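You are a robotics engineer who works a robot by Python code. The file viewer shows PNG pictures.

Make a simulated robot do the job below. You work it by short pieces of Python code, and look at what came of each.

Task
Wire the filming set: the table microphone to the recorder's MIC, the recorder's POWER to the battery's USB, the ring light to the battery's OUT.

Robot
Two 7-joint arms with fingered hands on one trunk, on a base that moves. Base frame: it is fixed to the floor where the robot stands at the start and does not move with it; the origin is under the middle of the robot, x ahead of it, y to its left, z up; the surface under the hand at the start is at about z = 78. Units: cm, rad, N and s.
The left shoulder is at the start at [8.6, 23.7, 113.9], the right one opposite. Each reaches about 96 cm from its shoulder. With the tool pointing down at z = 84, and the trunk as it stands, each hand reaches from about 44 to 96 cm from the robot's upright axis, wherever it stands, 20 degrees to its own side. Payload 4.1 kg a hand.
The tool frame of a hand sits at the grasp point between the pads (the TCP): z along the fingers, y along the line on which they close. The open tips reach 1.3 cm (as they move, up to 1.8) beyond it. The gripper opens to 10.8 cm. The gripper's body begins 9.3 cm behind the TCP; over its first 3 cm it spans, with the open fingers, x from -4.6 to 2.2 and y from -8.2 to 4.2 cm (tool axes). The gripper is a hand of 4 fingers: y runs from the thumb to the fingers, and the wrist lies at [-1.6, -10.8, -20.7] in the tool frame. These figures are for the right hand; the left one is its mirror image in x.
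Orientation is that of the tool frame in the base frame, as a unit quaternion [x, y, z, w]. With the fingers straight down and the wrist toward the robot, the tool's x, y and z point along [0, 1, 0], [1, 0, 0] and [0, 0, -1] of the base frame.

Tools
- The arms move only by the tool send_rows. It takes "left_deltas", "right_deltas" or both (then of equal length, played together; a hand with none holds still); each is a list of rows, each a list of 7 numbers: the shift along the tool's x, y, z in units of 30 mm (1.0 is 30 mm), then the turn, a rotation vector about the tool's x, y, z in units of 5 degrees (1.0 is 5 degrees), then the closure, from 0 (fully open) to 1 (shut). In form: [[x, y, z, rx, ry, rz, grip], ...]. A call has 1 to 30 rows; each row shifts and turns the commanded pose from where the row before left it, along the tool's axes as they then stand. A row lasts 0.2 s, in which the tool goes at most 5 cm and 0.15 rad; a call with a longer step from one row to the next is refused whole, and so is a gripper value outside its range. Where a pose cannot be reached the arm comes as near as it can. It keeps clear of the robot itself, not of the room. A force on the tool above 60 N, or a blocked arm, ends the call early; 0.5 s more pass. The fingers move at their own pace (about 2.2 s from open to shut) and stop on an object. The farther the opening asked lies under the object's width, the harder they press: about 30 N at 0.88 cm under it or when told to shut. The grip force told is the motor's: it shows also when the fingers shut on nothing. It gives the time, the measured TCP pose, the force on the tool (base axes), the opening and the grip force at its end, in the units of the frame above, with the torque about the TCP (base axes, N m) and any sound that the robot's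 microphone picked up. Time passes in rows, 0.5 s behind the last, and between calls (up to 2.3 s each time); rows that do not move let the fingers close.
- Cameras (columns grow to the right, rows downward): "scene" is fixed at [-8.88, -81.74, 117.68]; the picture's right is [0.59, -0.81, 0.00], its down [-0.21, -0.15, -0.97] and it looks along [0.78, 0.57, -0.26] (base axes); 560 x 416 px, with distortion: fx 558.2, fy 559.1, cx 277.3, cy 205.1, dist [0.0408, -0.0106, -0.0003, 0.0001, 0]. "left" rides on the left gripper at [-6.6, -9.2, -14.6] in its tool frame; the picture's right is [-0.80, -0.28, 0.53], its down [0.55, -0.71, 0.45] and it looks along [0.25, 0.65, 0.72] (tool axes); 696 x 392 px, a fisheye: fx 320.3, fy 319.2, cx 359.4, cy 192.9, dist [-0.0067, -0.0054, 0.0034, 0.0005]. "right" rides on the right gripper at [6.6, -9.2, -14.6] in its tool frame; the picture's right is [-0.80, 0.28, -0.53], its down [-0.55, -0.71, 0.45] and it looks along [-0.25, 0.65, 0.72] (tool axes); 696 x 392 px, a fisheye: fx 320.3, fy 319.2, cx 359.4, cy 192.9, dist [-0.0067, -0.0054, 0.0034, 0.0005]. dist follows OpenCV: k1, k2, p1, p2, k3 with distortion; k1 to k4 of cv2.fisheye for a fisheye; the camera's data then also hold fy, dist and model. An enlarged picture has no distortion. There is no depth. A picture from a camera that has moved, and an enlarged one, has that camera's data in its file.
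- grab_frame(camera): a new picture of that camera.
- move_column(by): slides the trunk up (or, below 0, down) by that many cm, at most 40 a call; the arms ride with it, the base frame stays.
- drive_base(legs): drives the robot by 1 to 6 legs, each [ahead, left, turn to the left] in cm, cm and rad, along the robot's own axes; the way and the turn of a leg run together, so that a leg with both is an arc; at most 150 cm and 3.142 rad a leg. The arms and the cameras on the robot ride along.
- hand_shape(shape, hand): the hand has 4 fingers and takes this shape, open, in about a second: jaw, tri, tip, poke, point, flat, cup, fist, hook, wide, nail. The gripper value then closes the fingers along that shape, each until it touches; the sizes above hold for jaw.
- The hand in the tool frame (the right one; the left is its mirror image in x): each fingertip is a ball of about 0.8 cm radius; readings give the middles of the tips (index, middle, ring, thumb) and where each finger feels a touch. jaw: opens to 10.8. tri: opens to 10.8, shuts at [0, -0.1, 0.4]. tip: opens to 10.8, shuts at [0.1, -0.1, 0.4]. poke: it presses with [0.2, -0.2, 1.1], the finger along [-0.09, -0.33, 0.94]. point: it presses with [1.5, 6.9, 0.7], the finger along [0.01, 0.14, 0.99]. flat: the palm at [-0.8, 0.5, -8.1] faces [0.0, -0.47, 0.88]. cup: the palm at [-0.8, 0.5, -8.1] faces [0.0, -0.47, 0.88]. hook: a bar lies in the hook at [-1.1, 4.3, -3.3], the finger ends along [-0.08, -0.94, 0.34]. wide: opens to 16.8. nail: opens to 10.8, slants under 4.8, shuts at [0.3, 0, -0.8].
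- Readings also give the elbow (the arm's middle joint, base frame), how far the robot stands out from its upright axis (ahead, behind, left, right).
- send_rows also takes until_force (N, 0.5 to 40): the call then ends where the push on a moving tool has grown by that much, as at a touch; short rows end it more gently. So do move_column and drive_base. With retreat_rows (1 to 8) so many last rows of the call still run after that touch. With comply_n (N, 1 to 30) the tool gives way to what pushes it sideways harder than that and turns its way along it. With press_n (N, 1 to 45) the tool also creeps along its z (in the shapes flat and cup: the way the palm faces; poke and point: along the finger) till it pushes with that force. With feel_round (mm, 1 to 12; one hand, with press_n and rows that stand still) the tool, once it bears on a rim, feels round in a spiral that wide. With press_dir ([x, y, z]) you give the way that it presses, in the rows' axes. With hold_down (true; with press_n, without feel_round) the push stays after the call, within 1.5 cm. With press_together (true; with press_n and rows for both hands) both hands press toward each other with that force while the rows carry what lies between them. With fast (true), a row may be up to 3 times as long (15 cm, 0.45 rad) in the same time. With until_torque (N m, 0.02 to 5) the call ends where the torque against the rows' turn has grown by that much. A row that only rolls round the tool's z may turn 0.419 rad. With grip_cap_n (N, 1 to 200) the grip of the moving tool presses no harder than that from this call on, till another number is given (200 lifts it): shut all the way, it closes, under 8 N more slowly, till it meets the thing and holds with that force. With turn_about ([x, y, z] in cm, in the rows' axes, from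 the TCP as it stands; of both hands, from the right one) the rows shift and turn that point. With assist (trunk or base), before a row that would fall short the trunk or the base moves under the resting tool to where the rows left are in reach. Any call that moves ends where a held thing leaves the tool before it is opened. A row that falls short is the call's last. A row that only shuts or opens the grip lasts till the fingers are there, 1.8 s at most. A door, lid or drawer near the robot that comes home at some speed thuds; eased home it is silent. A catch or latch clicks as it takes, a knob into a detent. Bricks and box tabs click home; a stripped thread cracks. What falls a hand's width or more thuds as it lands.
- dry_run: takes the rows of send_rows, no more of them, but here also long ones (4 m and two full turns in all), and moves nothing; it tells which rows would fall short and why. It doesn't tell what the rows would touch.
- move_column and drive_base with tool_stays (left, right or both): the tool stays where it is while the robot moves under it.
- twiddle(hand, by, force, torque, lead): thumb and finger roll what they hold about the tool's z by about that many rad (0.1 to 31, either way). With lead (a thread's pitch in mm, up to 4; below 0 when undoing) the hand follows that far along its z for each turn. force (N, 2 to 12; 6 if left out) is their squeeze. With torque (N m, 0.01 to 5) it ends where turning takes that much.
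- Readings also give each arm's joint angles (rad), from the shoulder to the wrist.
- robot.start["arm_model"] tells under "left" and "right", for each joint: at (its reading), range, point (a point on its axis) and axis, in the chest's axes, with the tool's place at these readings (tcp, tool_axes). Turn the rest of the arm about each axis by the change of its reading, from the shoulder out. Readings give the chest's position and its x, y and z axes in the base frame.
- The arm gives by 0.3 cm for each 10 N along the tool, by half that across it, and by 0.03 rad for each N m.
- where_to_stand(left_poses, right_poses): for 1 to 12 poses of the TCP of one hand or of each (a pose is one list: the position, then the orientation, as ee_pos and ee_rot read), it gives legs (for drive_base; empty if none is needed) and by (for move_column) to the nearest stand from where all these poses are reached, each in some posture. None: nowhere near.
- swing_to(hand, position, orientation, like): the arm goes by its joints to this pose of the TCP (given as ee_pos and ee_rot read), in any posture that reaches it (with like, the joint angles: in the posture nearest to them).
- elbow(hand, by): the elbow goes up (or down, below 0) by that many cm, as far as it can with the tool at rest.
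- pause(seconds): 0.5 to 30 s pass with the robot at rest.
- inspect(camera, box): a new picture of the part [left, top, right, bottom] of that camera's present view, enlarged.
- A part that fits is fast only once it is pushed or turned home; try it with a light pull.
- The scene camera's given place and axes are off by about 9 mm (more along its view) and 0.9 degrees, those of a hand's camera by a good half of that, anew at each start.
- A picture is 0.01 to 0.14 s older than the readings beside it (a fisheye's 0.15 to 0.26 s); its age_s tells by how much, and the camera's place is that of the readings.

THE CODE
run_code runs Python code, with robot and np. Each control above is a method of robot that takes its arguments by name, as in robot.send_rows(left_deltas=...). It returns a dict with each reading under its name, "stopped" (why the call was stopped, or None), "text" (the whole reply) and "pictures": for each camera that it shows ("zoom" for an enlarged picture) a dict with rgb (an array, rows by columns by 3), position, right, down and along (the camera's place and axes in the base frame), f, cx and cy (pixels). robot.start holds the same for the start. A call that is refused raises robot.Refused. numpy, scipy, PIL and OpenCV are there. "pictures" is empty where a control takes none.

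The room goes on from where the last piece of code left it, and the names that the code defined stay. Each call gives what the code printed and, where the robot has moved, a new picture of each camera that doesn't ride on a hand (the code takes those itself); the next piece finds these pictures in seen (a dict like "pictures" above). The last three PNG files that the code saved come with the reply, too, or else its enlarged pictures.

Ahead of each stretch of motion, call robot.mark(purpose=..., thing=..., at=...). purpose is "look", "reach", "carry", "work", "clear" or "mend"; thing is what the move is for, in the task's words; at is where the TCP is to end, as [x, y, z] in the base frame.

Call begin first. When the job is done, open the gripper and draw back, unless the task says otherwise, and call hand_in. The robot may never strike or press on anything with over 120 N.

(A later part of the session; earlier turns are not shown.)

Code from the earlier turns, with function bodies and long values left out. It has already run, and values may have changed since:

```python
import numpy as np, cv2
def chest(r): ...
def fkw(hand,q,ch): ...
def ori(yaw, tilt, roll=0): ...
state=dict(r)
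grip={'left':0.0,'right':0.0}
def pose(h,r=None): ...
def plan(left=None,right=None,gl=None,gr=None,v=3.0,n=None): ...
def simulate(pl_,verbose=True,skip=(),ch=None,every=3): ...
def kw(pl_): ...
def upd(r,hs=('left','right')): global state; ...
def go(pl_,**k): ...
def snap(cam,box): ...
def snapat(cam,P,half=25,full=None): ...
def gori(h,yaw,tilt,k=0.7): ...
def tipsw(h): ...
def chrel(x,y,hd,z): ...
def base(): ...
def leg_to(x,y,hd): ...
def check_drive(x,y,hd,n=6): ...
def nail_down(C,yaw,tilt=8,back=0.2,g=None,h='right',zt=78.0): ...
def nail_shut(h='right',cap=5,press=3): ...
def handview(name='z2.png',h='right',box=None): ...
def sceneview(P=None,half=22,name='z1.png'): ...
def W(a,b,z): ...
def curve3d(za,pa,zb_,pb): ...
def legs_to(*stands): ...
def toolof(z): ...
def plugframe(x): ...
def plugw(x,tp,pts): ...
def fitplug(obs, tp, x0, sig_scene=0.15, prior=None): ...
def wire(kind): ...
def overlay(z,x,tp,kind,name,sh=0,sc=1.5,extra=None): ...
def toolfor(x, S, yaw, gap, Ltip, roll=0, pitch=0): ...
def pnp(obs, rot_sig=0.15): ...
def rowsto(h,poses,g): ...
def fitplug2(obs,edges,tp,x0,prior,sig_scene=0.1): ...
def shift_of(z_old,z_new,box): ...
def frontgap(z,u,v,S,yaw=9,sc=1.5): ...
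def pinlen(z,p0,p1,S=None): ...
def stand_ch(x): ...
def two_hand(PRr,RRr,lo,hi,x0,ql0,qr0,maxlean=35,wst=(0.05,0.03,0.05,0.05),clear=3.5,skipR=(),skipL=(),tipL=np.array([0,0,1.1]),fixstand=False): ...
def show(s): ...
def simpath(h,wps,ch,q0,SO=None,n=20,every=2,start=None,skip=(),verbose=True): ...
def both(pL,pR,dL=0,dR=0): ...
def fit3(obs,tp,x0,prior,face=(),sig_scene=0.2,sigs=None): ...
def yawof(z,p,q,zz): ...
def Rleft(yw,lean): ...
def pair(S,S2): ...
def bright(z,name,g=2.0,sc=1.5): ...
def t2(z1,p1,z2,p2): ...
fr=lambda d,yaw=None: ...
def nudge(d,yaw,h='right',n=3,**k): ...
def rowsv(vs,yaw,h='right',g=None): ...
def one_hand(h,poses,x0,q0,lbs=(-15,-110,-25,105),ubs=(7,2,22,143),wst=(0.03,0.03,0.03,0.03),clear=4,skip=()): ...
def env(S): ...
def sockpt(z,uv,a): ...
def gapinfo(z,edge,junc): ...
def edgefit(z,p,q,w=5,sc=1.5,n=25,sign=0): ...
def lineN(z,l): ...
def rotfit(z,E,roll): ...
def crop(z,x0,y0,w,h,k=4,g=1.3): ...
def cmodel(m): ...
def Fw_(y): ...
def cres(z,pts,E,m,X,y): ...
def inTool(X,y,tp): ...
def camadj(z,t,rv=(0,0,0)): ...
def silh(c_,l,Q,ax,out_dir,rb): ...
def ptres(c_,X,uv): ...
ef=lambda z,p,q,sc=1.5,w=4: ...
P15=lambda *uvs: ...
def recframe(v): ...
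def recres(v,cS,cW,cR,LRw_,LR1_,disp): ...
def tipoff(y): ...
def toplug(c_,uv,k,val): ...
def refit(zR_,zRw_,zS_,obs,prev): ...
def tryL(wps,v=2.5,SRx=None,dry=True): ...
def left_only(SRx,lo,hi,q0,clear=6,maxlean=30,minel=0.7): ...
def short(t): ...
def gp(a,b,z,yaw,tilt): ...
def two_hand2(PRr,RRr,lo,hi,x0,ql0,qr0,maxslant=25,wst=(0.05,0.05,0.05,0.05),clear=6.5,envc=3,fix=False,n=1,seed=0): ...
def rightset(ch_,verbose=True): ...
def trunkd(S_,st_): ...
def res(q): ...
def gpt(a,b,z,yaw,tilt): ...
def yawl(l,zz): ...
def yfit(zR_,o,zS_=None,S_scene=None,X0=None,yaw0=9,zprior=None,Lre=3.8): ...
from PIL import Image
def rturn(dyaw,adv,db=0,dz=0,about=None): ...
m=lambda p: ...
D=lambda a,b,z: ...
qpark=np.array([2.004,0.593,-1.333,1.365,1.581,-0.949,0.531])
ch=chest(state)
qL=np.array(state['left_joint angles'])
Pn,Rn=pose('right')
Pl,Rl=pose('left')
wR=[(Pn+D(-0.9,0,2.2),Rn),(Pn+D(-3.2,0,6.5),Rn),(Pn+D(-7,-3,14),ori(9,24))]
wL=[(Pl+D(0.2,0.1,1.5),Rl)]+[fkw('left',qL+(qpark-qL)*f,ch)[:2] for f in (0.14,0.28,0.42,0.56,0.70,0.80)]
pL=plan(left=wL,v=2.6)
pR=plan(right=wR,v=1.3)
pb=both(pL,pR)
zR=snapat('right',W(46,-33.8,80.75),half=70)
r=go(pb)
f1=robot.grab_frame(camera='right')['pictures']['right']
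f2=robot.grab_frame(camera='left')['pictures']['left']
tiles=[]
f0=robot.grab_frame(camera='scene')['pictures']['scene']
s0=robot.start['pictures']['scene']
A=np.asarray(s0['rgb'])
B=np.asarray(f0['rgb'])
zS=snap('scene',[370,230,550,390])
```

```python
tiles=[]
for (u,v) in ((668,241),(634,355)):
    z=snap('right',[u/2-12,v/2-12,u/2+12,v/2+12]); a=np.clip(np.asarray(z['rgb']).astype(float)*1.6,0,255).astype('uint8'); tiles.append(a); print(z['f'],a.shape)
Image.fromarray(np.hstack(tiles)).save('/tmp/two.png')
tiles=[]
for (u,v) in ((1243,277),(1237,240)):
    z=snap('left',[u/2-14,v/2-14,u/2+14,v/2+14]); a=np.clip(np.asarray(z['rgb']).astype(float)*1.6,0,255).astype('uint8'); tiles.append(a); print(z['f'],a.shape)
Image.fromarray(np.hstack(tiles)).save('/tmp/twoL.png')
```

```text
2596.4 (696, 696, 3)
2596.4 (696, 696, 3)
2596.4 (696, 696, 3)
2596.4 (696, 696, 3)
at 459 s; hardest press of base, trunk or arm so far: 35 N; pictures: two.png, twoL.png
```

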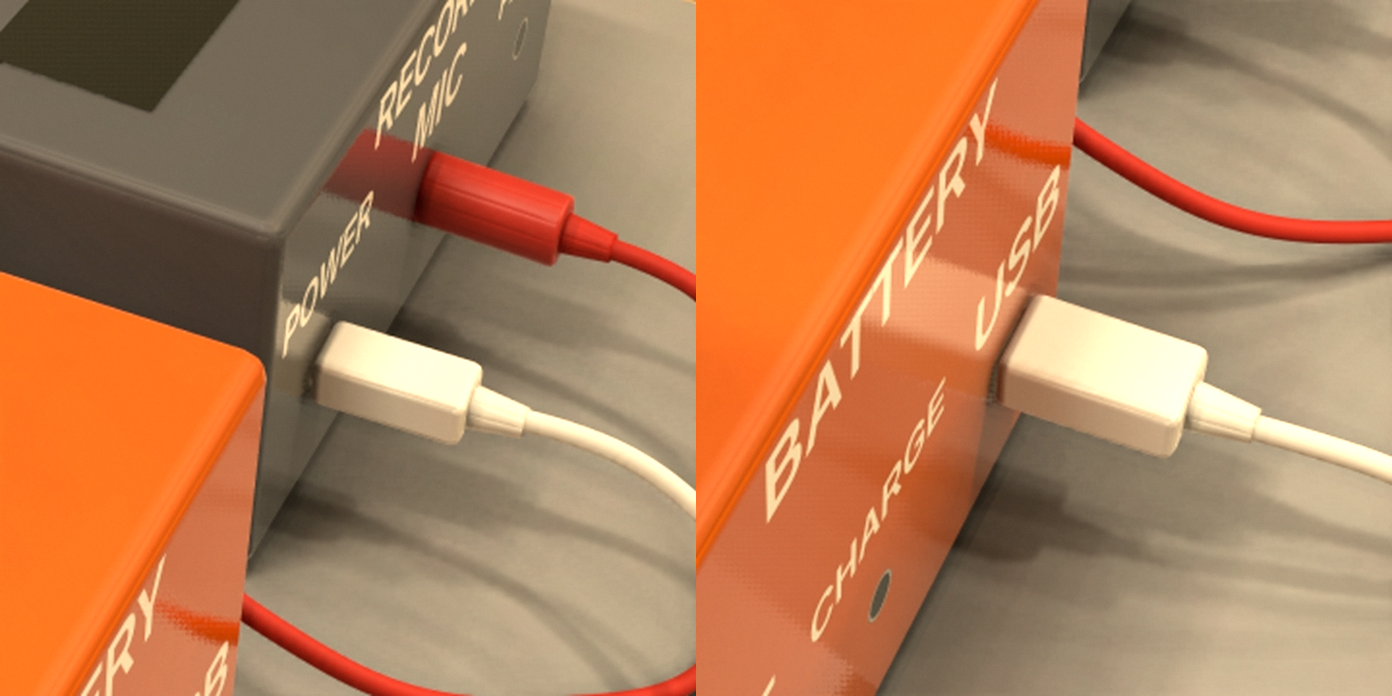

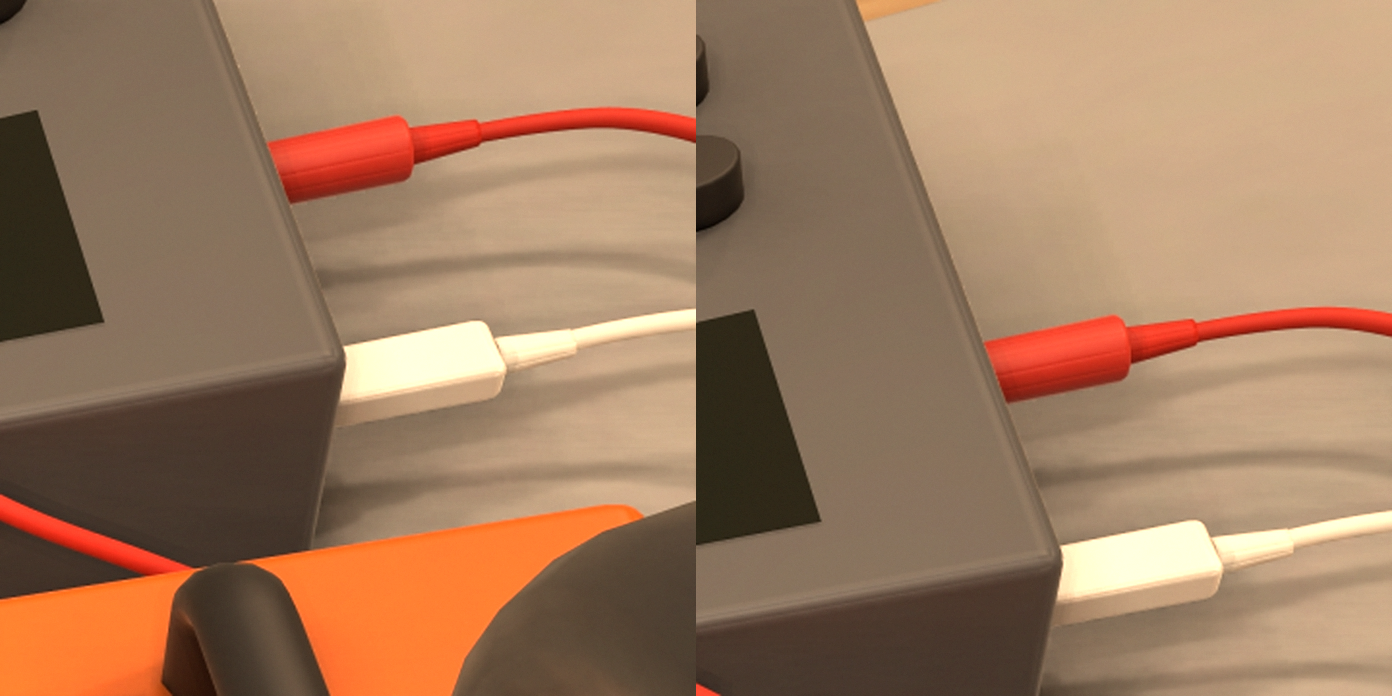

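```python
robot.mark(purpose='clear',thing='left hand (open it, clear of the set)',at=[float(x) for x in pose('left')[0]])
r=upd(robot.hand_shape(shape='jaw',hand='left')); print([l for l in r['text'].split('\n') if 'heard' in l])
```

```text
t 459.4 stopped None base [3.87, -6.69, 0.154] chest z 128.26 out [79.1, 28.9, 32.3, 42.7]
left pos [77.88, -9.83, 126.88] rot [0.932, 0.357, 0.023, 0.055] F [0.5, 0.7, -0.2] T [0.03, 0.02, 0.01] w 10.21 gf 0.1 
   tips [-0.64, 5.95, 0.4] [0.71, -5.84, 0.33] elb [45.59, 25.76, 141.66] q [1.806, 0.517, -1.297, 1.356, 1.635, -0.906, 0.293]
right pos [44.84, -30.01, 94.03] rot [0.976, 0.075, 0.203, -0.015] F [-0.6, -0.2, -0.3] T [-0.01, 0.01, 0.03] w 10.54 gf 0.0 
   tips [0.01, 6.1, 0.37] [-0.67, -6.11, 0.2] elb [54.73, -34.17, 134.11] q [1.621, 0.686, -2.239, 2.45, -2.136, 1.637, 0.798]
  >> hardest press of base, trunk or arm so far: 35 N
  >> stops so far: 3
[]
at 459 s; hardest press of base, trunk or arm so far: 35 N; pictures: scene
```

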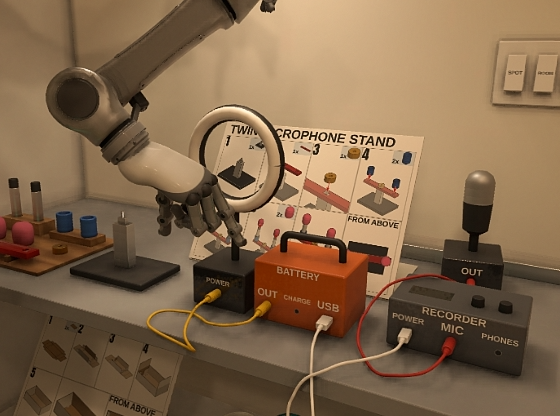

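Request:
hand_in()

```text
Handed in.
```

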